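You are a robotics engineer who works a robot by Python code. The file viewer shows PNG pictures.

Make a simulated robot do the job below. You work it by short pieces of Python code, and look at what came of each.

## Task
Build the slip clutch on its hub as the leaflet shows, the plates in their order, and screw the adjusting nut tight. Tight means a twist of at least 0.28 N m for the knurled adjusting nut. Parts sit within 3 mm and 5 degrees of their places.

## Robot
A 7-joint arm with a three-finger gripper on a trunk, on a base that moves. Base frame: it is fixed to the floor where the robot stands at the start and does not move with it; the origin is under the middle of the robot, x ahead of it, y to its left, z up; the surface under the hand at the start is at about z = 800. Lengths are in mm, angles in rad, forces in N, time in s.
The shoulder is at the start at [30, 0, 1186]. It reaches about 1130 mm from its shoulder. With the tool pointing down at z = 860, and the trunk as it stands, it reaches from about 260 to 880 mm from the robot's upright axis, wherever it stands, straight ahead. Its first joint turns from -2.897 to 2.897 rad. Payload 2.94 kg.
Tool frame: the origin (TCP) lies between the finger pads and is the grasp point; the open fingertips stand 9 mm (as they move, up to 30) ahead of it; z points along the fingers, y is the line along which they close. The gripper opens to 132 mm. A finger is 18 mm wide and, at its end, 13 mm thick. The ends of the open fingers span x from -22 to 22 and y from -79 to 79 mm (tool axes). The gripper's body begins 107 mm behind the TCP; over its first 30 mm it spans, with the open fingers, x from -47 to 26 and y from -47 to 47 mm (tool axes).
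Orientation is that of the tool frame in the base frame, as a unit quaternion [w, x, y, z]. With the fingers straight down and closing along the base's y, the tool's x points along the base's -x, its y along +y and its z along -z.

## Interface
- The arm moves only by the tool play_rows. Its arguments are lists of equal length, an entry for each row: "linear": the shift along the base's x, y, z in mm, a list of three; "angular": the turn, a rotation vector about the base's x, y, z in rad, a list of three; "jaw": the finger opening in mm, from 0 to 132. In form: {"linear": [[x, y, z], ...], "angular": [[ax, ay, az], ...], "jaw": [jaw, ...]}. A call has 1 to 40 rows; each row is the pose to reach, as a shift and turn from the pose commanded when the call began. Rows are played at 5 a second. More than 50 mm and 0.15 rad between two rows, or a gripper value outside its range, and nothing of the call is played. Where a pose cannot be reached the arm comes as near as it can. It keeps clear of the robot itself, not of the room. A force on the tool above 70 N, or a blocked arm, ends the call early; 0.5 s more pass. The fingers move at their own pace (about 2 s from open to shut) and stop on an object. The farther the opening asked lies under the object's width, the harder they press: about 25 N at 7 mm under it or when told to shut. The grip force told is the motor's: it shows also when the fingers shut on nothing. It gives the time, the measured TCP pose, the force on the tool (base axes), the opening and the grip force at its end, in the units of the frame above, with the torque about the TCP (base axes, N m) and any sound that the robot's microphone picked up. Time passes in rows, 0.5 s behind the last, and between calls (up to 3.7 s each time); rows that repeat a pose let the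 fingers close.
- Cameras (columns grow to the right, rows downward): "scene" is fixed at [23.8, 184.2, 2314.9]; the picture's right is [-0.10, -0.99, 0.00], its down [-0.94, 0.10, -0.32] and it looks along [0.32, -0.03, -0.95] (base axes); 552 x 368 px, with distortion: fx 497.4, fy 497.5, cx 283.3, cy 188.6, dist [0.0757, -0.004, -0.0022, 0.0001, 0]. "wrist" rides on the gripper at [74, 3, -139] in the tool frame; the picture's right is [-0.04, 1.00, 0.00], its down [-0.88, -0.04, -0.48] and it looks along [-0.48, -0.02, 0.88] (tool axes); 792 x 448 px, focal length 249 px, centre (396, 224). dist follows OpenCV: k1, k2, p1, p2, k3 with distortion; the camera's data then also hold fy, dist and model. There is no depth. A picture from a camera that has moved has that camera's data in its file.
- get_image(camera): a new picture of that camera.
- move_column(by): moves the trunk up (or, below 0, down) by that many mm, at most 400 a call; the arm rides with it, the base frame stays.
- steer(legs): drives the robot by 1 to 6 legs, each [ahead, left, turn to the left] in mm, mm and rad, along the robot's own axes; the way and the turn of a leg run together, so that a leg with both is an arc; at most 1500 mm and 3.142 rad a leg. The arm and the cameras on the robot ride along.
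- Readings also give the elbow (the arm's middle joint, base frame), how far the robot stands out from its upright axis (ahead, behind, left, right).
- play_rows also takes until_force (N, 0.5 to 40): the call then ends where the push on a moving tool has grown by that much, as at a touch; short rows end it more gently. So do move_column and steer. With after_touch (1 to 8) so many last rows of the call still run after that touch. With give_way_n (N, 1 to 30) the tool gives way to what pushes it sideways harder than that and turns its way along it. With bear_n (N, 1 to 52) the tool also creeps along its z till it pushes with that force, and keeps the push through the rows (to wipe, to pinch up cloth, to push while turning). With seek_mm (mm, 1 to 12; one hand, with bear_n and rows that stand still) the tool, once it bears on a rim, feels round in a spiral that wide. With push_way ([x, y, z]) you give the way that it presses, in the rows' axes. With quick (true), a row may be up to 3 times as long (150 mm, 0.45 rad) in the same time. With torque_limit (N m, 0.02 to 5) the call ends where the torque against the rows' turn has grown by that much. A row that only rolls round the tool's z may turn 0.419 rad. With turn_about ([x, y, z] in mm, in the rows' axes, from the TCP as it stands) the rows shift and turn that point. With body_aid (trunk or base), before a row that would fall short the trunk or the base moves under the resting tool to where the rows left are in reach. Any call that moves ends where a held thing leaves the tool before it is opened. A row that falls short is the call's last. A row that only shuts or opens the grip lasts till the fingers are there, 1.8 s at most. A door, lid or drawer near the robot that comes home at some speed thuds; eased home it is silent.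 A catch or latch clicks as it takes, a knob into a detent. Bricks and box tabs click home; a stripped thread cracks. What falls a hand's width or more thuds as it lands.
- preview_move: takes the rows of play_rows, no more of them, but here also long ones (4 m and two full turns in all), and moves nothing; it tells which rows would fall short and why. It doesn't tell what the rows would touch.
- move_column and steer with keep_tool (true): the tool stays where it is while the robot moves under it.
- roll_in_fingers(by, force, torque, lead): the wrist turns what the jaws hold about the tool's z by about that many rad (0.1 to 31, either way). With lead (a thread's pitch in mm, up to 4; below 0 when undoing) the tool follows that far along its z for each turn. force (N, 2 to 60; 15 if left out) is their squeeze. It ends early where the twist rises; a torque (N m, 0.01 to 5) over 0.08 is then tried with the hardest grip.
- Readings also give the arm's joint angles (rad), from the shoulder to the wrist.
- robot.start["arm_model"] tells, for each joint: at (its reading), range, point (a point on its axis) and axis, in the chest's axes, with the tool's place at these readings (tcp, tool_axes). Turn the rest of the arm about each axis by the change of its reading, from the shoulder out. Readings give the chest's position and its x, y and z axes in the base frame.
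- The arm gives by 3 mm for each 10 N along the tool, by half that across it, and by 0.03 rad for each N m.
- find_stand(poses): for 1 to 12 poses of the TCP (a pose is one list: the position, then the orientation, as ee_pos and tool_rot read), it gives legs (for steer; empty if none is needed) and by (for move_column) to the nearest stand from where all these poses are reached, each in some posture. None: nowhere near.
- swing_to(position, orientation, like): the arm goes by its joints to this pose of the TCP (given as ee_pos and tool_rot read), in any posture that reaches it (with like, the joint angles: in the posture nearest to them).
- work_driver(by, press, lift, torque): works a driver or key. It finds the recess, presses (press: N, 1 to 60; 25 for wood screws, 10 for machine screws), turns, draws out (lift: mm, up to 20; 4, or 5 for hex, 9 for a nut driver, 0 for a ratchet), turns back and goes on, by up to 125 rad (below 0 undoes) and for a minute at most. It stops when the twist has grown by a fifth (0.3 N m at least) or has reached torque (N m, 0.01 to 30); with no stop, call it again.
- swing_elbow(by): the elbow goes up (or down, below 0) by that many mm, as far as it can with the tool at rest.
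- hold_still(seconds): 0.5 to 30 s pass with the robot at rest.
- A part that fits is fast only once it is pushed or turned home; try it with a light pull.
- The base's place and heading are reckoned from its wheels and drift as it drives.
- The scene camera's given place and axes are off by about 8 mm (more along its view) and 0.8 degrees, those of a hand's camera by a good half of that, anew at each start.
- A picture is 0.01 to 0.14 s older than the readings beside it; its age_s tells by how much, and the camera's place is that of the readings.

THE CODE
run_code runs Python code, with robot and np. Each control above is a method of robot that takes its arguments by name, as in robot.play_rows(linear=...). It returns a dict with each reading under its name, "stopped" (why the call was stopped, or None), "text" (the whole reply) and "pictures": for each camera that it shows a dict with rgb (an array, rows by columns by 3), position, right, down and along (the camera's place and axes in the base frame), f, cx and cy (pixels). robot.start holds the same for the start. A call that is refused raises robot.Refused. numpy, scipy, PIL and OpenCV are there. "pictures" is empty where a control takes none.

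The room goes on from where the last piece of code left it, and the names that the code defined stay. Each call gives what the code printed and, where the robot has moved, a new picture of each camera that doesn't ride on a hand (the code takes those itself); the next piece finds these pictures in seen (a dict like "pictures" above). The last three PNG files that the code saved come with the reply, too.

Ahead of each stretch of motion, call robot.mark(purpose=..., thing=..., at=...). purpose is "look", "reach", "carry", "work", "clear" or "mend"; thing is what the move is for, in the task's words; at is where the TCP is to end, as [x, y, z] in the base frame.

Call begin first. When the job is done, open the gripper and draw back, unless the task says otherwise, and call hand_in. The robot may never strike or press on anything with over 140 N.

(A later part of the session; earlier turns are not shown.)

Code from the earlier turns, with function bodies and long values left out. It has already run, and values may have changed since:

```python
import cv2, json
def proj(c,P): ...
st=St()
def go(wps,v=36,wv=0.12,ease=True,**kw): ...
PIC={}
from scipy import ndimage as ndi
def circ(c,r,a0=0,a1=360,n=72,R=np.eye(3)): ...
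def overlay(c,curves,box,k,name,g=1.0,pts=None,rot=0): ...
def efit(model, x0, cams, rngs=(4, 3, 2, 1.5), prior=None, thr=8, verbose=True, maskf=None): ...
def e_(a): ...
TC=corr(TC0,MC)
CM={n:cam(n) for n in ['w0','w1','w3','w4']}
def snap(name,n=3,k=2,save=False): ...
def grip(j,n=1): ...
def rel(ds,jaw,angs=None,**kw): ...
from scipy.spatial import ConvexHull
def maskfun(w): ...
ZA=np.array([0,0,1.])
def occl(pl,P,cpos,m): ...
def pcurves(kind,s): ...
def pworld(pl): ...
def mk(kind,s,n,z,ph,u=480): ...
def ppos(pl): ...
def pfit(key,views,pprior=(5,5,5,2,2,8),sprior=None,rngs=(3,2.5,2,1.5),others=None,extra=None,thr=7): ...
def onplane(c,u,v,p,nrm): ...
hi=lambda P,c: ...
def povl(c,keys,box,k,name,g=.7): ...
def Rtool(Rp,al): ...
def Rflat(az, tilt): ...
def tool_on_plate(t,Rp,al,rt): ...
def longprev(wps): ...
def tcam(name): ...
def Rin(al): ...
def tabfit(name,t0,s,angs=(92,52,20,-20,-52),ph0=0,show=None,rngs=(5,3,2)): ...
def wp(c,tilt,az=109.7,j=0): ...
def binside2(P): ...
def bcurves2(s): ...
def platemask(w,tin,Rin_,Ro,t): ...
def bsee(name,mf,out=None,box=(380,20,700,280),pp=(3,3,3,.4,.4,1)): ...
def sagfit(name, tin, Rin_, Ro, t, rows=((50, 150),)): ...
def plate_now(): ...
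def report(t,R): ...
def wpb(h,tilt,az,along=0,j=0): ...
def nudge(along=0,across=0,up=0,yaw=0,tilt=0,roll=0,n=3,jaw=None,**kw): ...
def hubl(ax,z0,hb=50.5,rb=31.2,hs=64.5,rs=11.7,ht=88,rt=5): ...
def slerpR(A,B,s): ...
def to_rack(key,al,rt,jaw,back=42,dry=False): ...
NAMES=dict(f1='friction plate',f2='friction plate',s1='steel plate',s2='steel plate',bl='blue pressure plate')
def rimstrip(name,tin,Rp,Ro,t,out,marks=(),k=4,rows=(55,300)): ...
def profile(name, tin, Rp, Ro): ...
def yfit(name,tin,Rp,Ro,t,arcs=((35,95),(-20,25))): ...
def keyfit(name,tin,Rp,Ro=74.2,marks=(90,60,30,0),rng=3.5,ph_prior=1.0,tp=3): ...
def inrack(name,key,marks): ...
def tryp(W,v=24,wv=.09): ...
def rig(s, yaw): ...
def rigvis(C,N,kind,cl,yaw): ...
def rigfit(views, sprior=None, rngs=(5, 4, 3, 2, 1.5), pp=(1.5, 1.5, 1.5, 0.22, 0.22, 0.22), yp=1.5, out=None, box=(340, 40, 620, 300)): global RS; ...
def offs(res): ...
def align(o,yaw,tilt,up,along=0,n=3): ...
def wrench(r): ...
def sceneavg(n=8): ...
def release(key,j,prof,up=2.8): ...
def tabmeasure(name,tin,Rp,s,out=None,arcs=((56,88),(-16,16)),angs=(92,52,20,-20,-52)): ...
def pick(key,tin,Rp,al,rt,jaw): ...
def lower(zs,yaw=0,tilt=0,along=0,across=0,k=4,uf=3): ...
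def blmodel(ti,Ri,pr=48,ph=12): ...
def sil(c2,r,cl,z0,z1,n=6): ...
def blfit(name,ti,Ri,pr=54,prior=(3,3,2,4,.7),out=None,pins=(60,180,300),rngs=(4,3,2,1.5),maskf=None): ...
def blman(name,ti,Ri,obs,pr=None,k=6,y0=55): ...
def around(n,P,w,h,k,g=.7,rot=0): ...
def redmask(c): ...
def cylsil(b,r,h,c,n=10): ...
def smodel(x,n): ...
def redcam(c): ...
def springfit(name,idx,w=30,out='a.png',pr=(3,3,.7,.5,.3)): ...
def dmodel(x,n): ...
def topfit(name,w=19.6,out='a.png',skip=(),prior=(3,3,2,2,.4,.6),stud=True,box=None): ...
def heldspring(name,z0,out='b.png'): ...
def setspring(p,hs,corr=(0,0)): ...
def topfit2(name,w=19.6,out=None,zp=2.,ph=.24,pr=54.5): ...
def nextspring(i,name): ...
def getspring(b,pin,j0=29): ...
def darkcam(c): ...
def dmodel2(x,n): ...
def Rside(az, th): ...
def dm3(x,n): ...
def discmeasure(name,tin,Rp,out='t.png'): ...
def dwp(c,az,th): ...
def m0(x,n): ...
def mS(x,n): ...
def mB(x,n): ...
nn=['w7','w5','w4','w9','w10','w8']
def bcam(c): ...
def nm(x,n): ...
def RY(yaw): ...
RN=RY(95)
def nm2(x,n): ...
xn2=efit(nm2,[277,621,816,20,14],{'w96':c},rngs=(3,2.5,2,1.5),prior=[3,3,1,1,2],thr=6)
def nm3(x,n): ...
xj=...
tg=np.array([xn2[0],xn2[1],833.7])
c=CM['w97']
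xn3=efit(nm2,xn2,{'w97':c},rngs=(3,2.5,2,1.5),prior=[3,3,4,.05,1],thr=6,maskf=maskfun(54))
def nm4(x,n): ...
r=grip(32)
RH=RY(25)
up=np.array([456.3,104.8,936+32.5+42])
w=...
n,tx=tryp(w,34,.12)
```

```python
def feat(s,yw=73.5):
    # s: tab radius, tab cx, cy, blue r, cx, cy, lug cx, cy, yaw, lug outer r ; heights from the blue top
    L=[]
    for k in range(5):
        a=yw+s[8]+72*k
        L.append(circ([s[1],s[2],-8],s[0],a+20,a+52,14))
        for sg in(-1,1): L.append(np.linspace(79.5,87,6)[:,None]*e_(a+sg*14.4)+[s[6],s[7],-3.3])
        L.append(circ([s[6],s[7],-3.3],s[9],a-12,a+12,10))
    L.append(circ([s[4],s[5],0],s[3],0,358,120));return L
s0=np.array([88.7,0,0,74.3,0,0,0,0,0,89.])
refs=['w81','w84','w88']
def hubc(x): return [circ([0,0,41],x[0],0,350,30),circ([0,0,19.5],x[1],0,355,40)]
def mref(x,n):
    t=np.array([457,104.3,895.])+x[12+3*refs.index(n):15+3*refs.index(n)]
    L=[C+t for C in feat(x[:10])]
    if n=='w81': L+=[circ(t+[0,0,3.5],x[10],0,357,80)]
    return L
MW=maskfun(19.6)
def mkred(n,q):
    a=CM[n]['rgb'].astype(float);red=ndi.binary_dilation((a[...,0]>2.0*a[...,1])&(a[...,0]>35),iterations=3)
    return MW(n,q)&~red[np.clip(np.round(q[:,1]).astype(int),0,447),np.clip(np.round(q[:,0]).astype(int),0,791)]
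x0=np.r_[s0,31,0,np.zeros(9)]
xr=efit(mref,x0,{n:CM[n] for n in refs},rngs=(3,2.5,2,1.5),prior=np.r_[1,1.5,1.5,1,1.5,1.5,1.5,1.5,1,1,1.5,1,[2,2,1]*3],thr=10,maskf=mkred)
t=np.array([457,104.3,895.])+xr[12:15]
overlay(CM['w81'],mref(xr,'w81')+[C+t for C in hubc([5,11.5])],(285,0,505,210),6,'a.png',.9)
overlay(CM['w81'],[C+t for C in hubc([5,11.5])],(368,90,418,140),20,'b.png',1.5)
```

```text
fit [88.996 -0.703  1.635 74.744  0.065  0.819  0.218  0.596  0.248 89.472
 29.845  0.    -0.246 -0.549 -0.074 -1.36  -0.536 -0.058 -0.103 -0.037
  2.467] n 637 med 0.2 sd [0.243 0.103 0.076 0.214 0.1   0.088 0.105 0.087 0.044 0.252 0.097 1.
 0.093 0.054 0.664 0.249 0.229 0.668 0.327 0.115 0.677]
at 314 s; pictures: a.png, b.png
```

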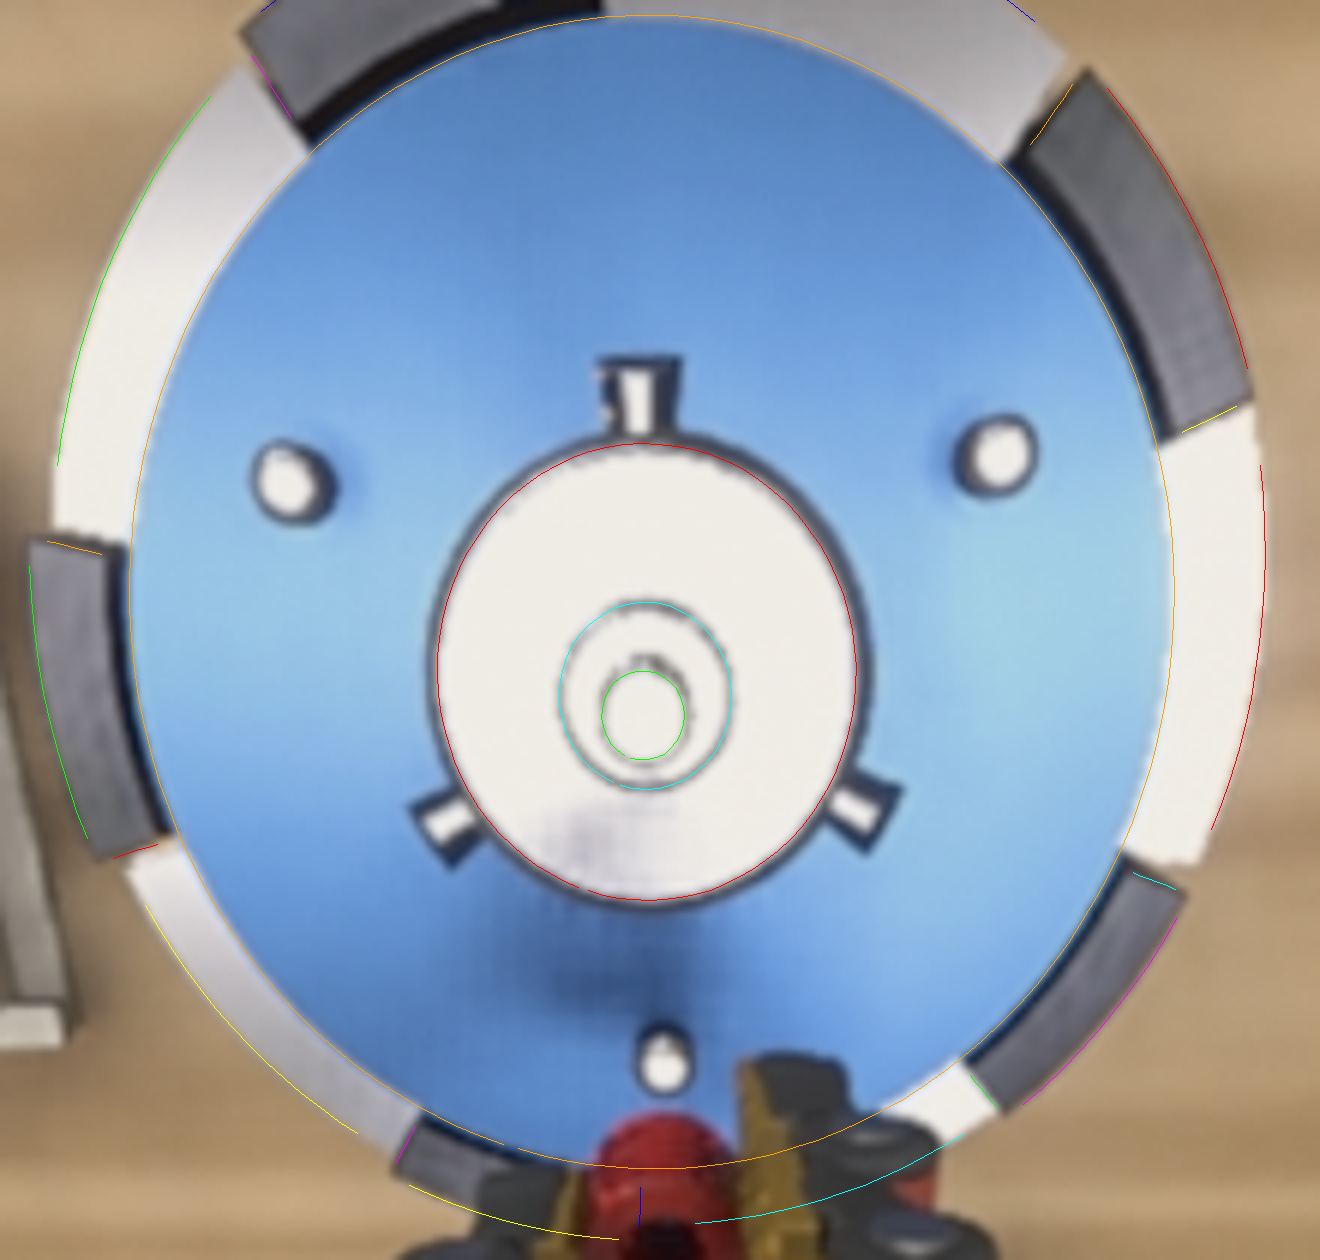

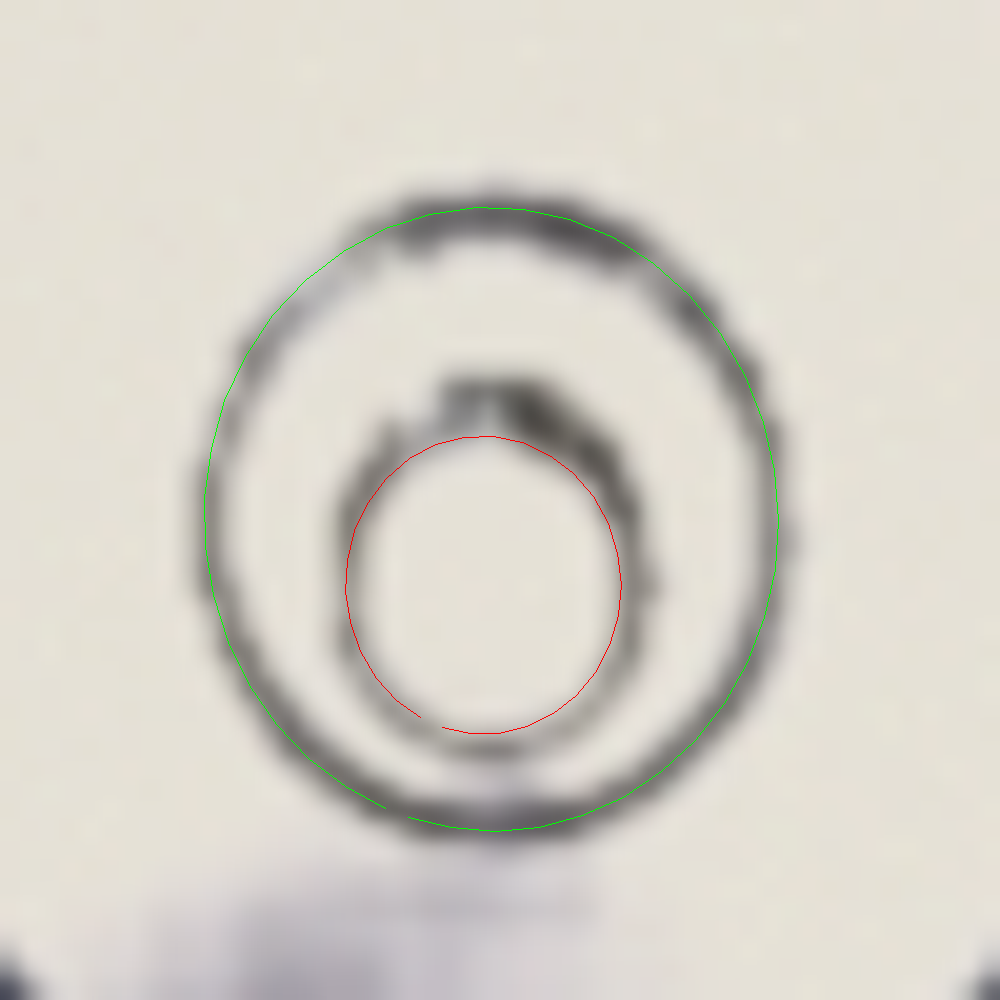

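```python
SF=xr[:10].copy();MN=maskfun(41.7)
def studfit(name,out='a.png',zp=1.5):
    c=CM[name];T0=np.array([457,104.3,895.])
    m=np.zeros((448,792),np.uint8)
    for C,cam in((circ(T0+[0,0,30],69),c),(np.vstack([circ([0,0,z],23) for z in(17,34)]),TC)):
        u=proj(cam,C);cv2.fillConvexPoly(m,np.round(u[ConvexHull(u).vertices]).astype(np.int32),1)
    def mk(n,q): return MN(n,q)&(m[np.clip(np.round(q[:,1]).astype(int),0,447),np.clip(np.round(q[:,0]).astype(int),0,791)]==0)
    def md(x,n): return [C+T0+x for C in feat(SF)]
    x=efit(md,[0,0,0],{name:c},rngs=(3,2.5,2,1.5),prior=[3,3,zp],thr=10,maskf=mk)
    def mdisc(y,n): return [circ(T0+[y[0],y[1],30.2+x[2]],y[2],0,358,120)]
    m2=m*0;u=proj(TC,np.vstack([circ([0,0,z],23) for z in(17,34)]));cv2.fillConvexPoly(m2,np.round(u[ConvexHull(u).vertices]).astype(np.int32),1)
    y=efit(mdisc,[x[0],x[1],67.3],{name:c},rngs=(3,2.5,2,1.5),prior=[3,3,1],thr=10,maskf=MN)
    top=T0+x+[.2,.3,41];R,p=PIC[name]['R'],PIC[name]['p']
    print('stud top',top,'in tool',R.T@(top-p),'disc off centre',y[:2]-x[:2])
    u=proj(c,(T0+x)[None])[0].astype(int)
    if out: overlay(c,md(x,0)+mdisc(y,0),(u[0]-115,u[1]-115,u[0]+115,u[1]+95),6,out,.8)
    return top
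def heldnut(name,out='b.png',z0=18.):
    c=tcam(name)
    def md(x,n): return [circ(x[:3],x[3],-60,60,30),circ(x[:3],x[3],125,235,30),circ(x[:3],x[4],0,355,30)]
    x=efit(md,[0,0,z0,20.3,7.],{name:c},rngs=(3,2,1.5),prior=[2,2,.6,.5,1],thr=10)
    overlay(c,md(x,0),(360,165,432,240),14,out,.9);return x[:3]
top=studfit('w98');hn=heldnut('w98')
```

```text
fit [-0.39   1.114  1.215] n 135 med 0.24 sd [0.057 0.07  0.247]
fit [-0.722  1.087 67.414] n 81 med 0.12 sd [0.067 0.071 0.055]
stud top [456.81  105.714 937.215] in tool [-1.016 -0.268 72.755] disc off centre [-0.332 -0.027]
fit [ 1.233 -0.149 18.05  20.214  7.059] n 83 med 0.08 sd [0.274 0.049 0.598 0.085 0.062]
at 314 s; pictures: a.png, b.png
```

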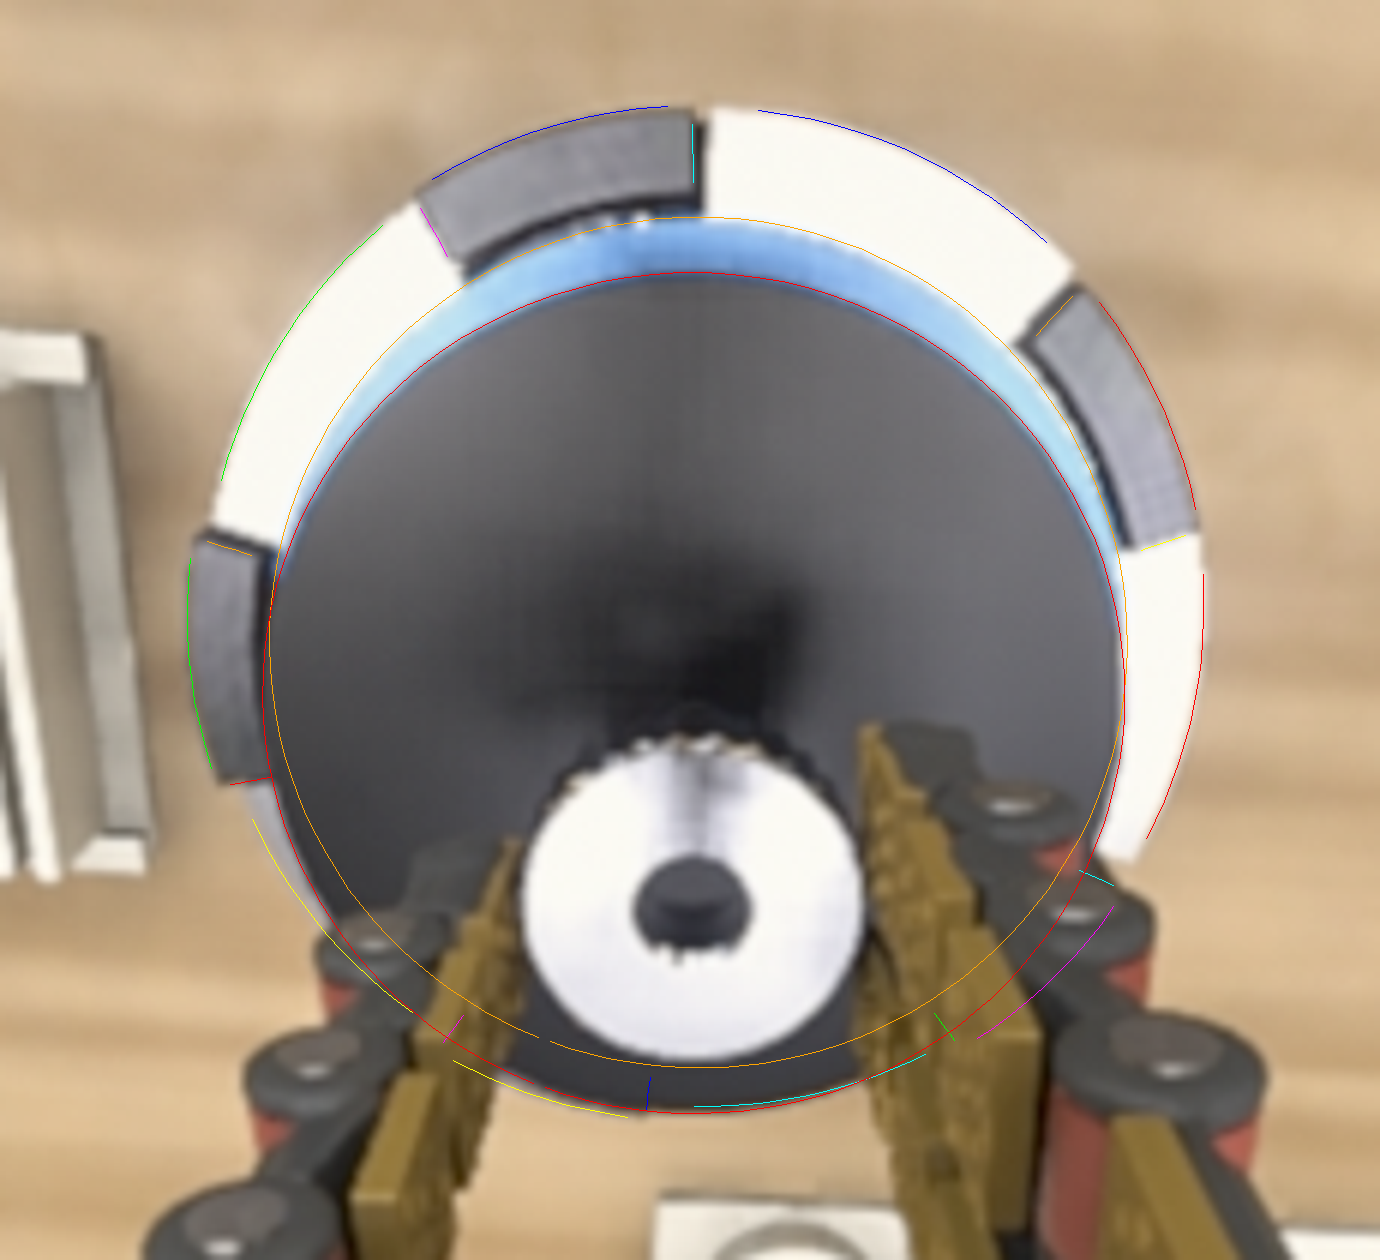

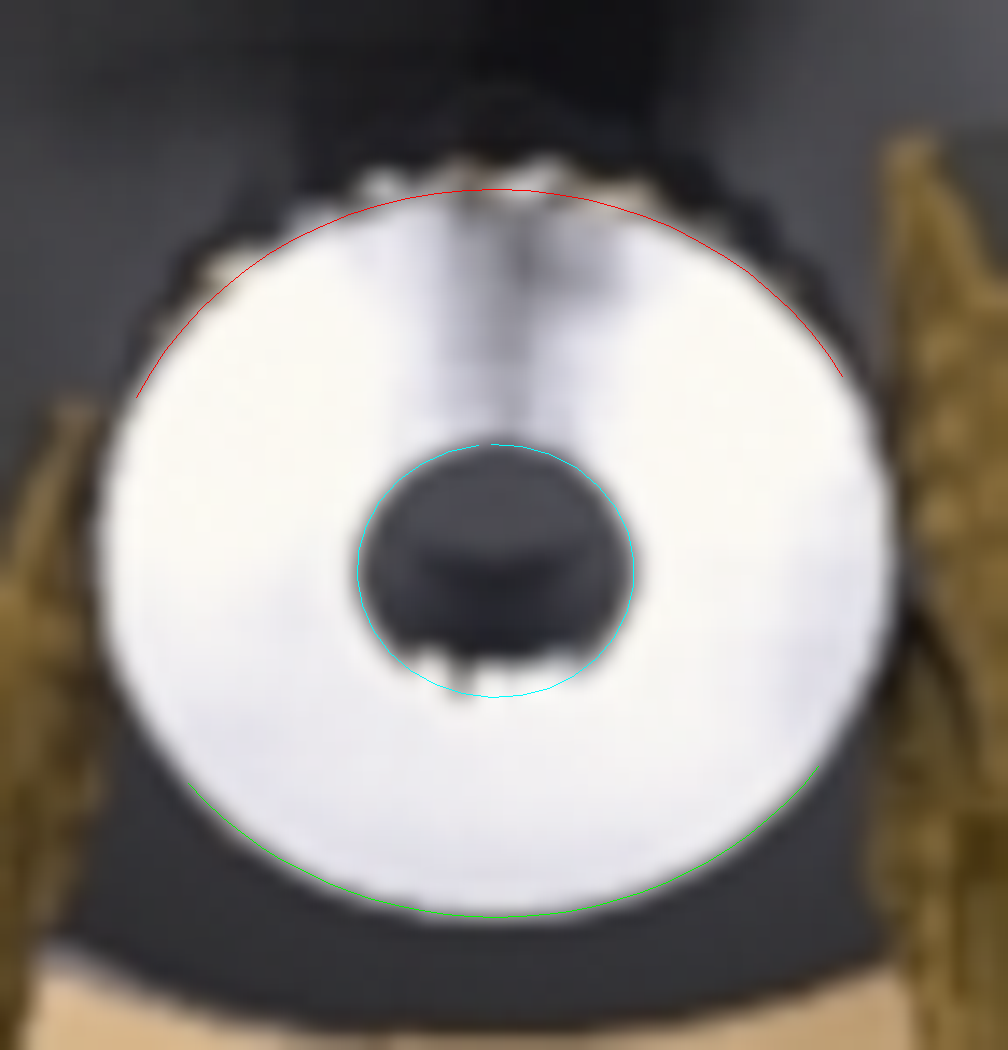

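```python
d=top+[0,0,4.5]-(st.p+st.R@np.r_[hn[:2],33.]);print(d)
zs=np.array([4,12,21,29,33.5,-d[2]]);f=np.minimum(1,(np.arange(len(zs))+1)/3)*.85
r=rel([[d[0]*s,d[1]*s,-z] for s,z in zip(f,zs)],32)
snap('w99');top=studfit('w99');hn=heldnut('w99')
```

```text
[  2.014   0.7   -35.262]
t 315.1 stop None p [458.8, 105.6, 975.3] q [-0.001, -0.216, 0.976, 0.0] F [0.4, 0.0, -1.8] T [-0.04, -0.04, -0.03] w 41.7 23.0 J [-0.239, -0.012, 0.663, 1.878, 0.002, 0.611, -0.195]
    {"joints allow a turn about the tool's z of": [3.142, -2.793]}
w99 tcp [458.961 104.311 975.091] x [-0.907 -0.421  0.003] y [-0.421  0.907 -0.002] z [-0.002 -0.003 -1.   ]
fit [ 0.329 -0.522  1.02 ] n 146 med 0.36 sd [0.051 0.063 0.216]
fit [-0.065 -0.667 67.383] n 83 med 0.11 sd [0.055 0.053 0.043]
stud top [457.529 104.078 937.02 ] in tool [ 1.287  0.457 38.075] disc off centre [-0.394 -0.145]
fit [ 1.181 -0.16  18.057 20.174  6.995] n 81 med 0.07 sd [0.275 0.048 0.6   0.085 0.059]
at 315 s; pictures: scene, a.png, b.png
```

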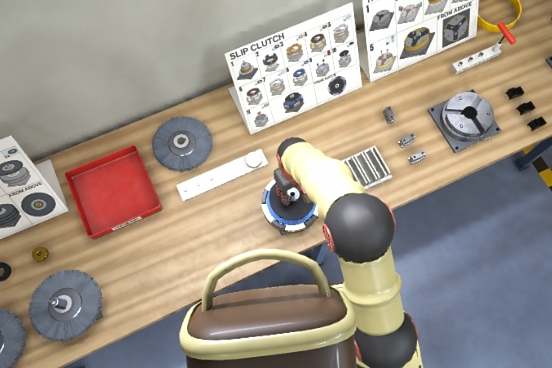

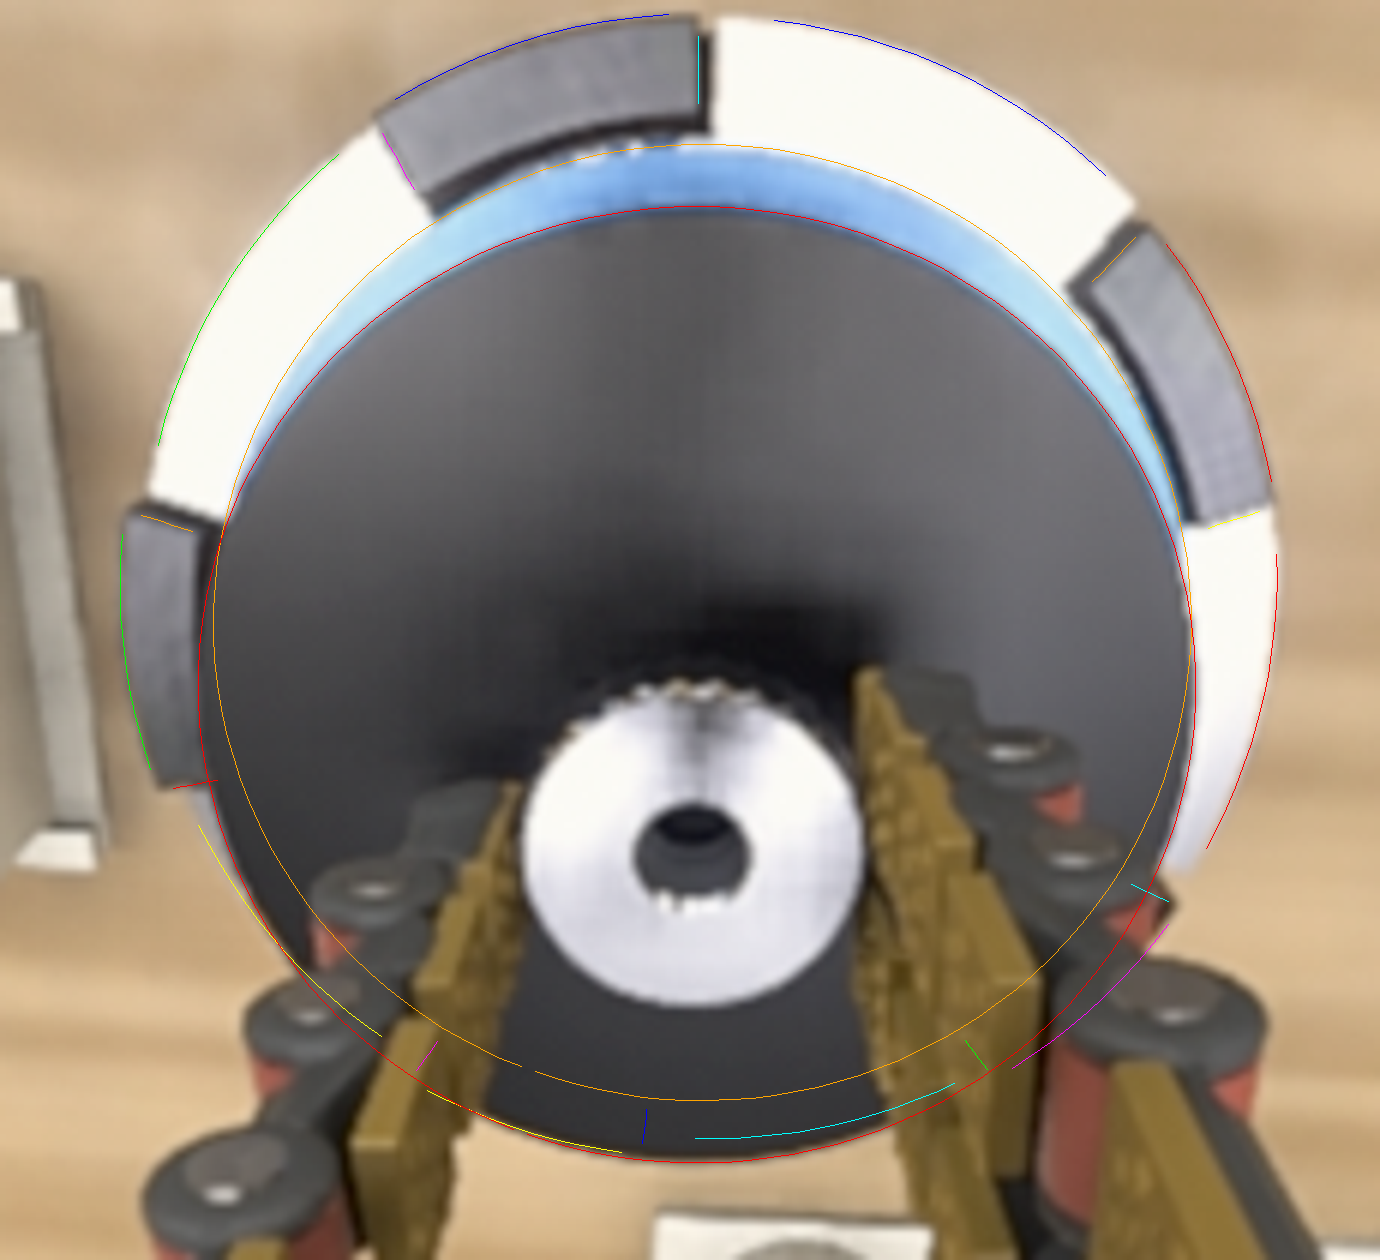

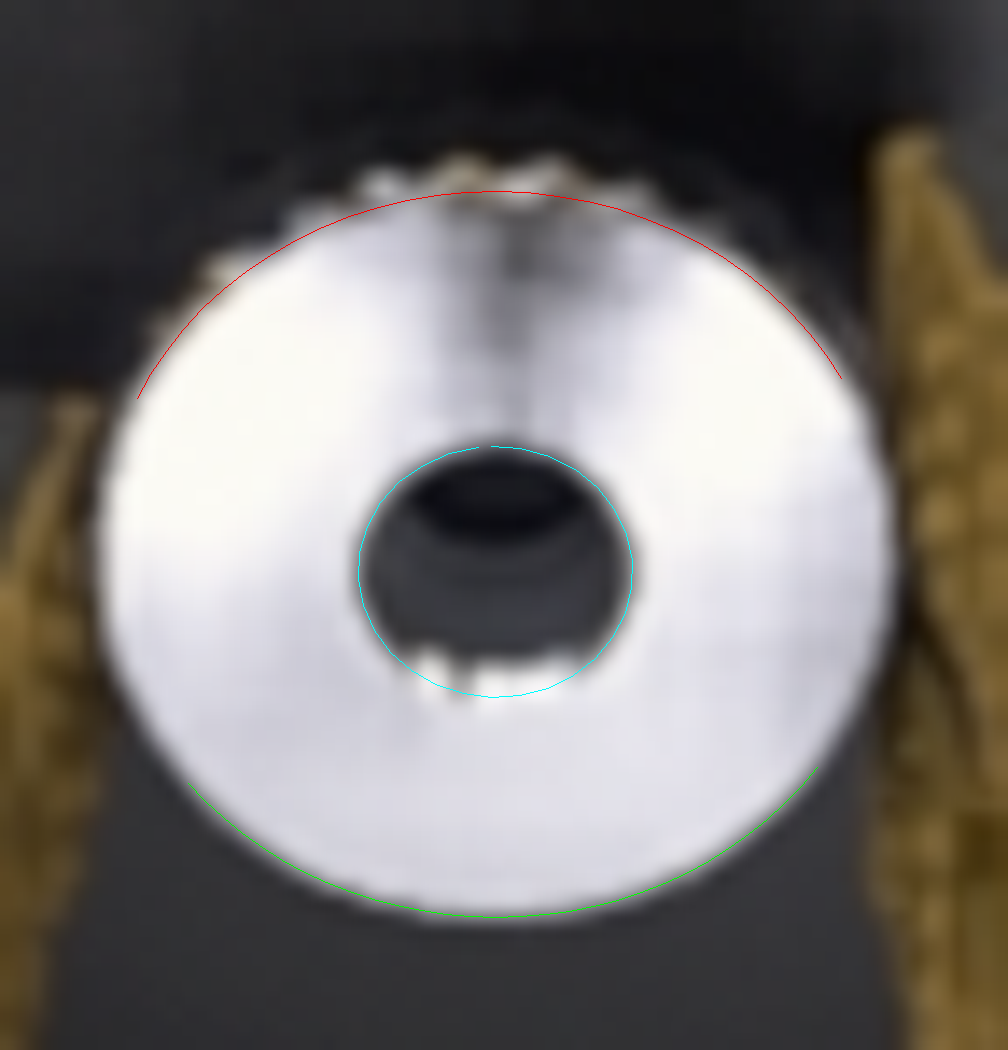

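```python
d=st.R@np.array([0,.5,0])
r=rel([d*min(1,(i+1)/2)-ZA*z for i,z in enumerate(np.arange(1.2,14,1.0))],32,until_force=3)
snap('w100');top=studfit('w100',out=None);hn=heldnut('w100')
```

```text
t 317.2 stop stopped in row 8: the force on the tool changed by as much as was asked; the commanded pose now lies on the row's line, as far along as the tool got p [459.1, 107.8, 968.5] q [-0.001, -0.215, 0.977, 0.001] F [1.1, -0.3, -1.8] T [0.04, 0.01, 0.03] w 41.7 22.2 J [-0.241, -0.003, 0.67, 1.876, 0.002, 0.597, -0.195]
    {"joints allow a turn about the tool's z of": [3.142, -2.793], 'stopped in row 8': "the force on the tool changed by as much as was asked; the commanded pose now lies on the row's line, as far along as the tool got"}
w100 tcp [457.251 106.311 968.38 ] x [-0.908 -0.419  0.004] y [-0.419  0.908  0.001] z [-0.004 -0.001 -1.   ]
fit [-1.484  0.918  0.67 ] n 142 med 0.26 sd [0.048 0.055 0.167]
fit [-1.715  0.737 67.389] n 85 med 0.11 sd [0.052 0.052 0.041]
stud top [455.716 105.518 936.67 ] in tool [ 1.59  -0.121 31.717] disc off centre [-0.231 -0.181]
fit [ 1.256 -0.181 18.06  20.157  7.016] n 80 med 0.08 sd [0.276 0.05  0.602 0.085 0.072]
at 317 s; pictures: scene, b.png
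```

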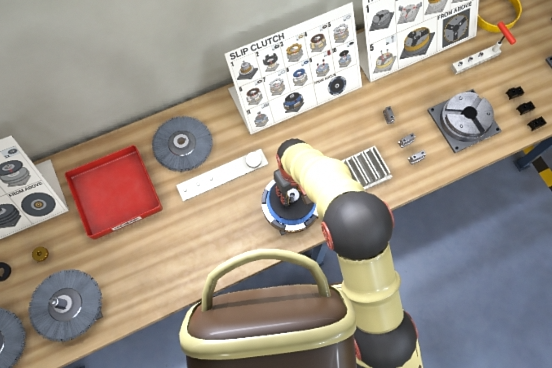

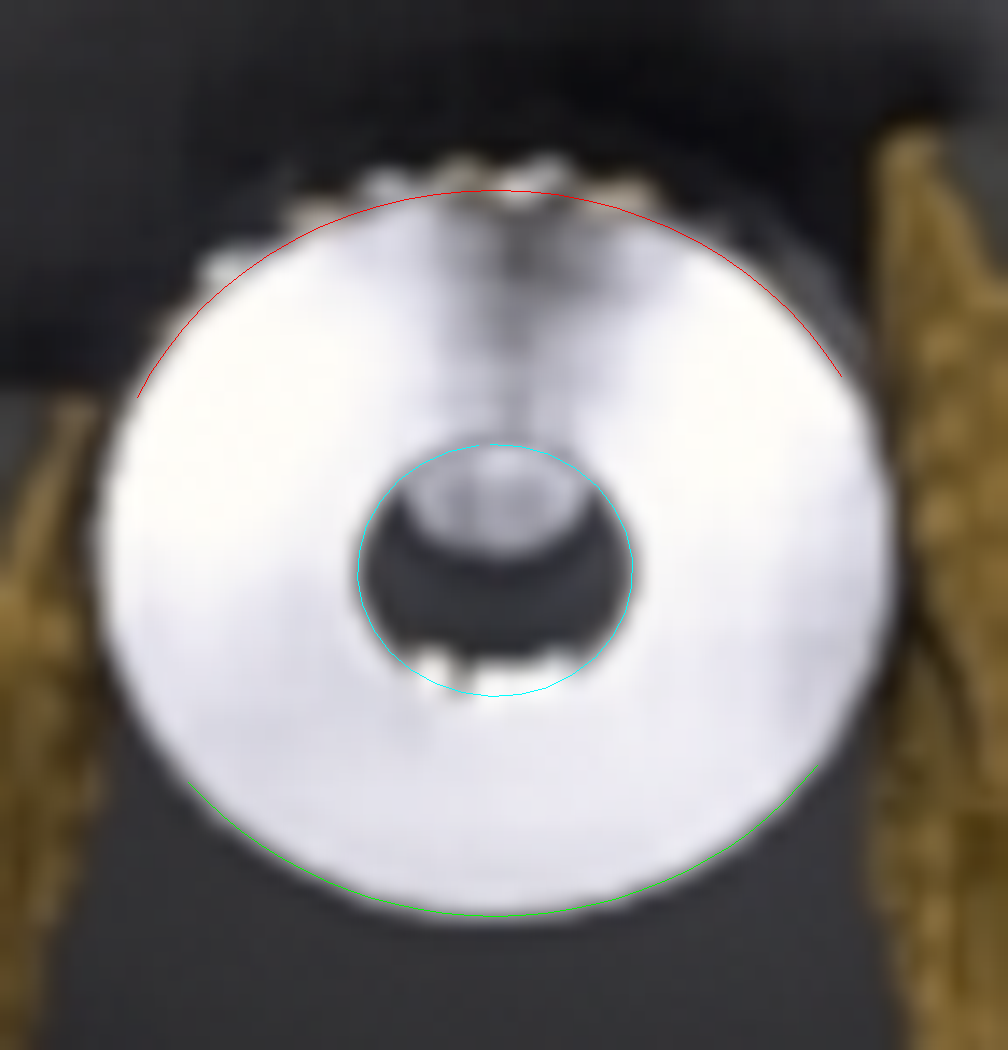

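```python
robot.mark(purpose='work',thing=NAMES['nut'],at=(st.p-[0,0,10]).round().tolist())
ax=-ZA
angs=[ax*a for a in np.linspace(.145,2.9,20)]
r=rel([[0,0,0]]*20,32,angs,bear_n=5,torque_limit=.2,turn_about=(st.R@np.array([1.2,-.15,0])).tolist())
print(r['text'])
snap('w101',save=True);top=studfit('w101',out='a.png');hn=heldnut('w101')
```

```text
t 321.6 stop None p [451.9, 103.0, 967.3] q [0.0, 0.944, 0.33, -0.01] F [-10.2, -6.3, 3.5] T [-0.23, 0.21, 0.05] w 41.7 22.5 J [-0.239, 0.003, 0.667, 1.878, -0.002, 0.611, 2.71]
    {"joints allow a turn about the tool's z of": [0.175, -5.585]}
clock: 321.6
ee_pos: [451.9, 103.0, 967.3]
tool_rot: [0.0, 0.944, 0.33, -0.01]
contact_force: [-10.2, -6.3, 3.5]
wrist_torque: [-0.23, 0.21, 0.05]
gripper_width: 41.7
grip_force: 22.5
joint angles: [-0.239, 0.003, 0.667, 1.878, -0.002, 0.611, 2.71]
elbow: [198.5, 40.1, 1557.3]
joints allow a turn about the tool's z of: [0.175, -5.585]
trunk travel left (down, up): [-247.0, 293.0]
robot x, y, heading: [2.3, -0.6, -0.002]
stands out: [539.0, 270.0, 272.0, 270.0]
chest position: [1.9, 0.8, 1182.5]
chest axes: [[1.0, 0.0, -0.0018], [0.0, 1.0, -0.0006], [0.0018, 0.0006, 1.0]]
w101 tcp [453.152 102.412 967.139] x [ 0.783  0.622 -0.017] y [ 0.622 -0.783 -0.007] z [-0.018 -0.005 -1.   ]
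fit [-3.786 -1.367  0.309] n 138 med 0.28 sd [0.044 0.058 0.15 ]
fit [-3.445 -1.268 67.571] n 83 med 0.13 sd [0.057 0.056 0.047]
stud top [453.414 103.233 936.309] in tool [ 1.254 -0.251 30.815] disc off centre [0.341 0.099]
fit [ 1.477 -0.21  18.002 20.632  6.416] n 80 med 0.21 sd [0.273 0.104 0.597 0.092 0.092]
at 322 s; pictures: scene, w101.png, a.png, b.png
```

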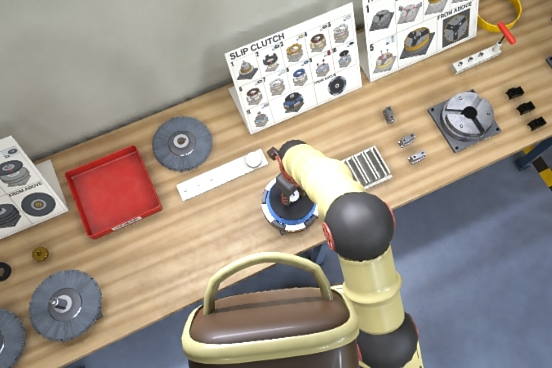

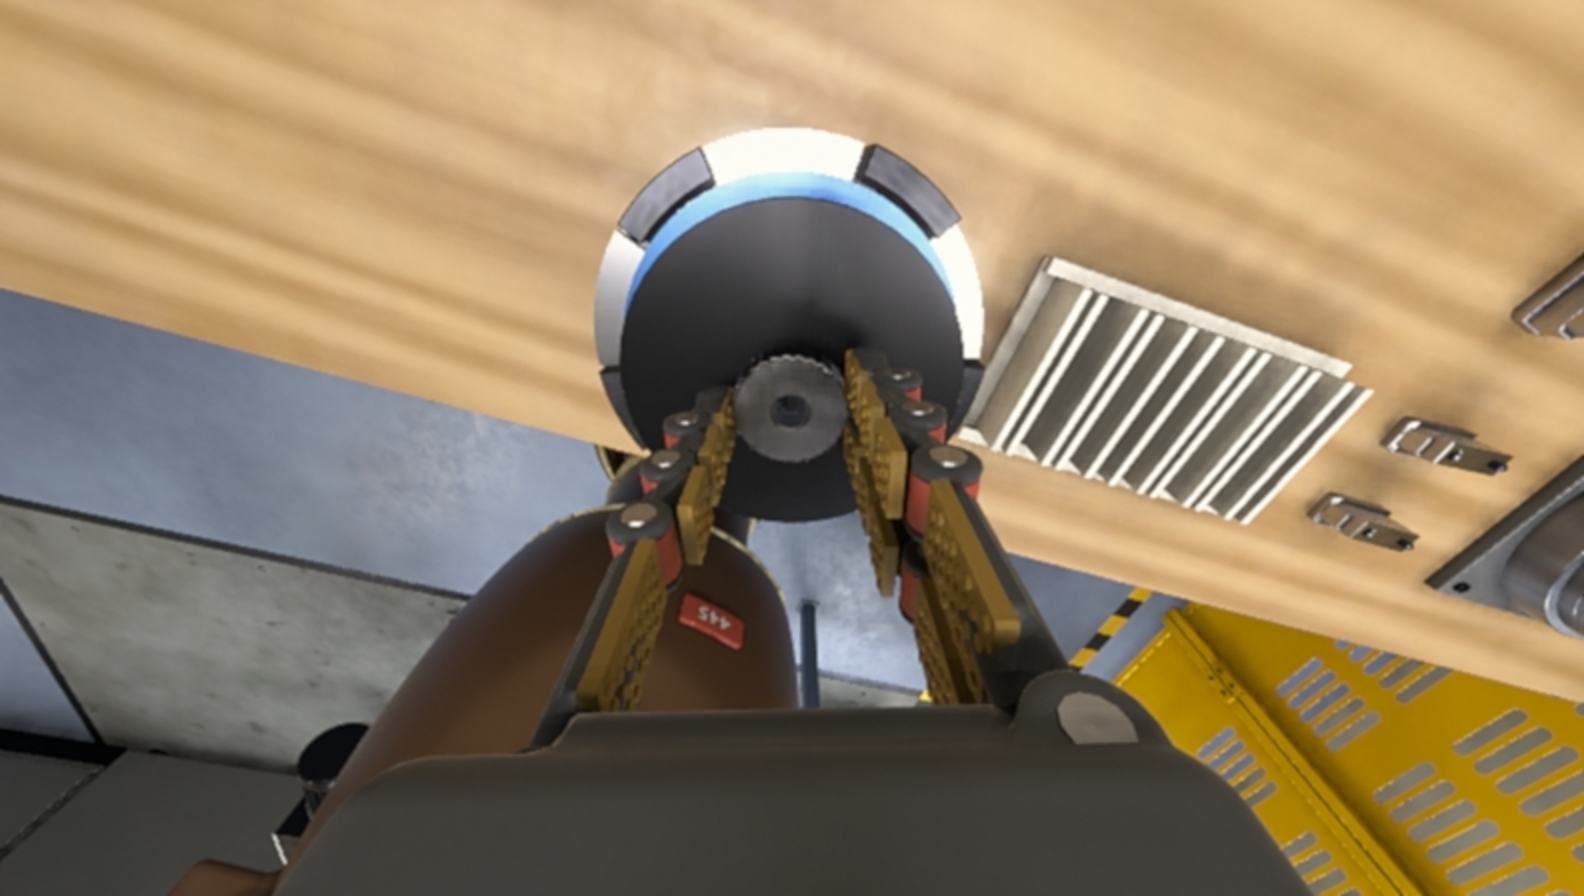

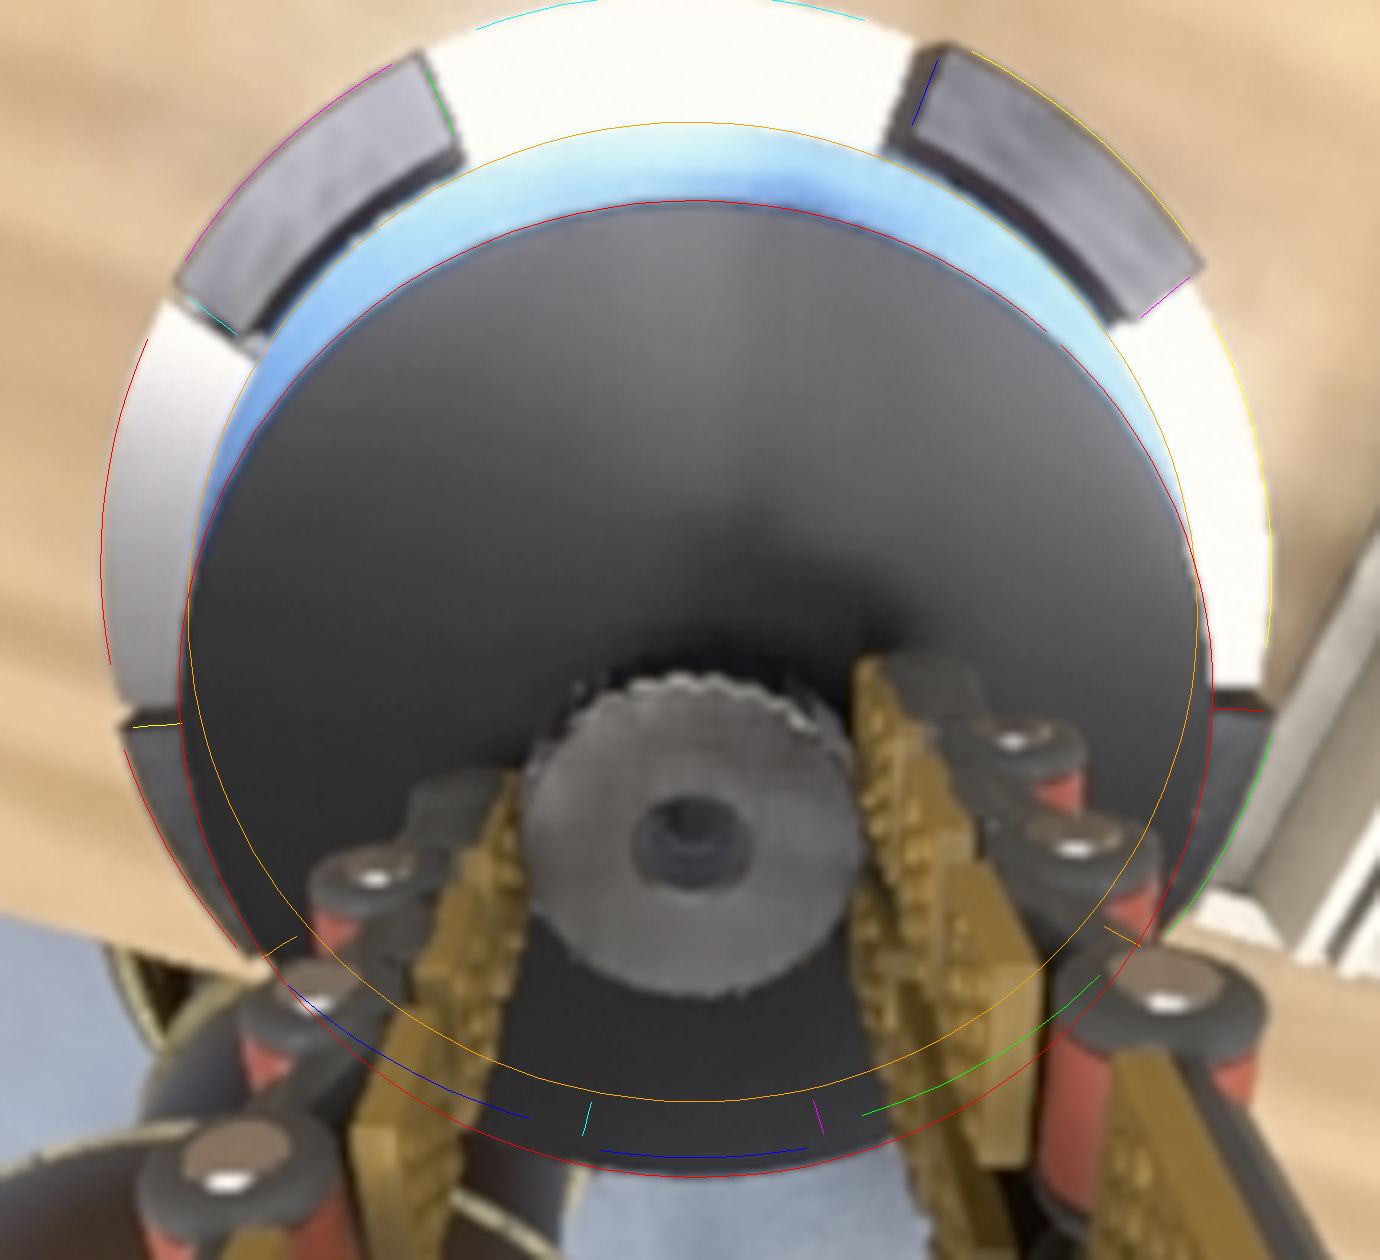

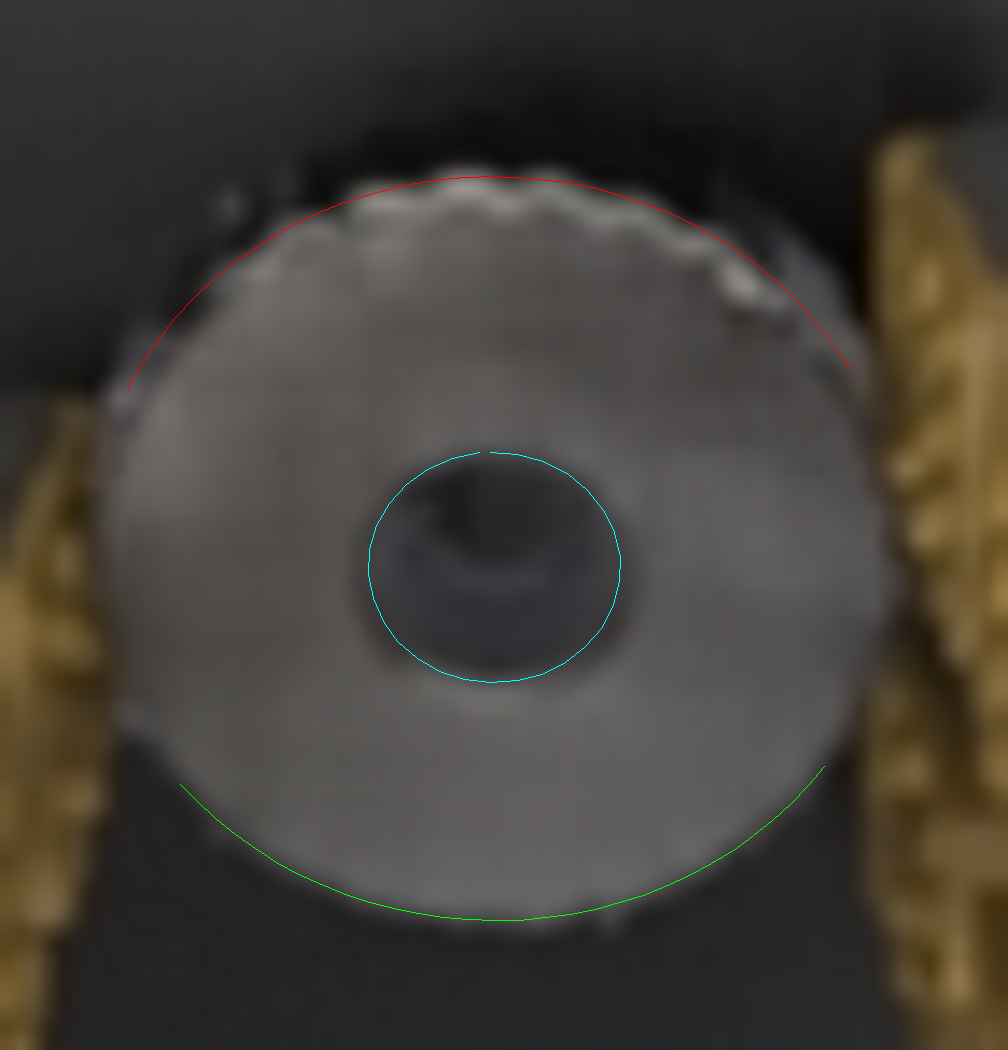

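```python
d=np.array([-3.0,-2.2,0])
r=rel([d*.35,d*.7+[0,0,.5],d+[0,0,1.5],d+[0,0,3],d+[0,0,3],d+[0,0,3],d+[0,0,3]],32)
print(r.get('mean force'))
snap('w102');top=studfit('w102',out=None);hn=heldnut('w102')
```

```text
t 323.1 stop None p [451.8, 102.9, 967.2] q [-0.001, 0.944, 0.329, -0.006] F [-2.7, 0.7, -5.9] T [-0.11, 0.11, 0.01] w 41.7 22.6 J [-0.234, -0.007, 0.668, 1.887, 0.005, 0.602, 2.7]
    {'mean force': [-3.66, 0.87, -4.6], "joints allow a turn about the tool's z of": [0.175, -5.585]}
[-3.66, 0.87, -4.6]
w102 tcp [452.496 103.244 967.138] x [ 0.783  0.622 -0.012] y [ 0.622 -0.783 -0.009] z [-0.015 -0.001 -1.   ]
fit [-0.88  -0.24   0.281] n 51 med 0.4 sd [0.08  0.101 0.345]
fit [-4.045 -0.276 67.562] n 83 med 0.14 sd [0.057 0.057 0.047]
stud top [456.32  104.36  936.281] in tool [ 4.062  1.772 30.797] disc off centre [-3.165 -0.036]
fit [ 1.494 -0.167 18.001 20.659  6.384] n 79 med 0.18 sd [0.273 0.111 0.598 0.094 0.084]
at 323 s; pictures: scene, b.png
```

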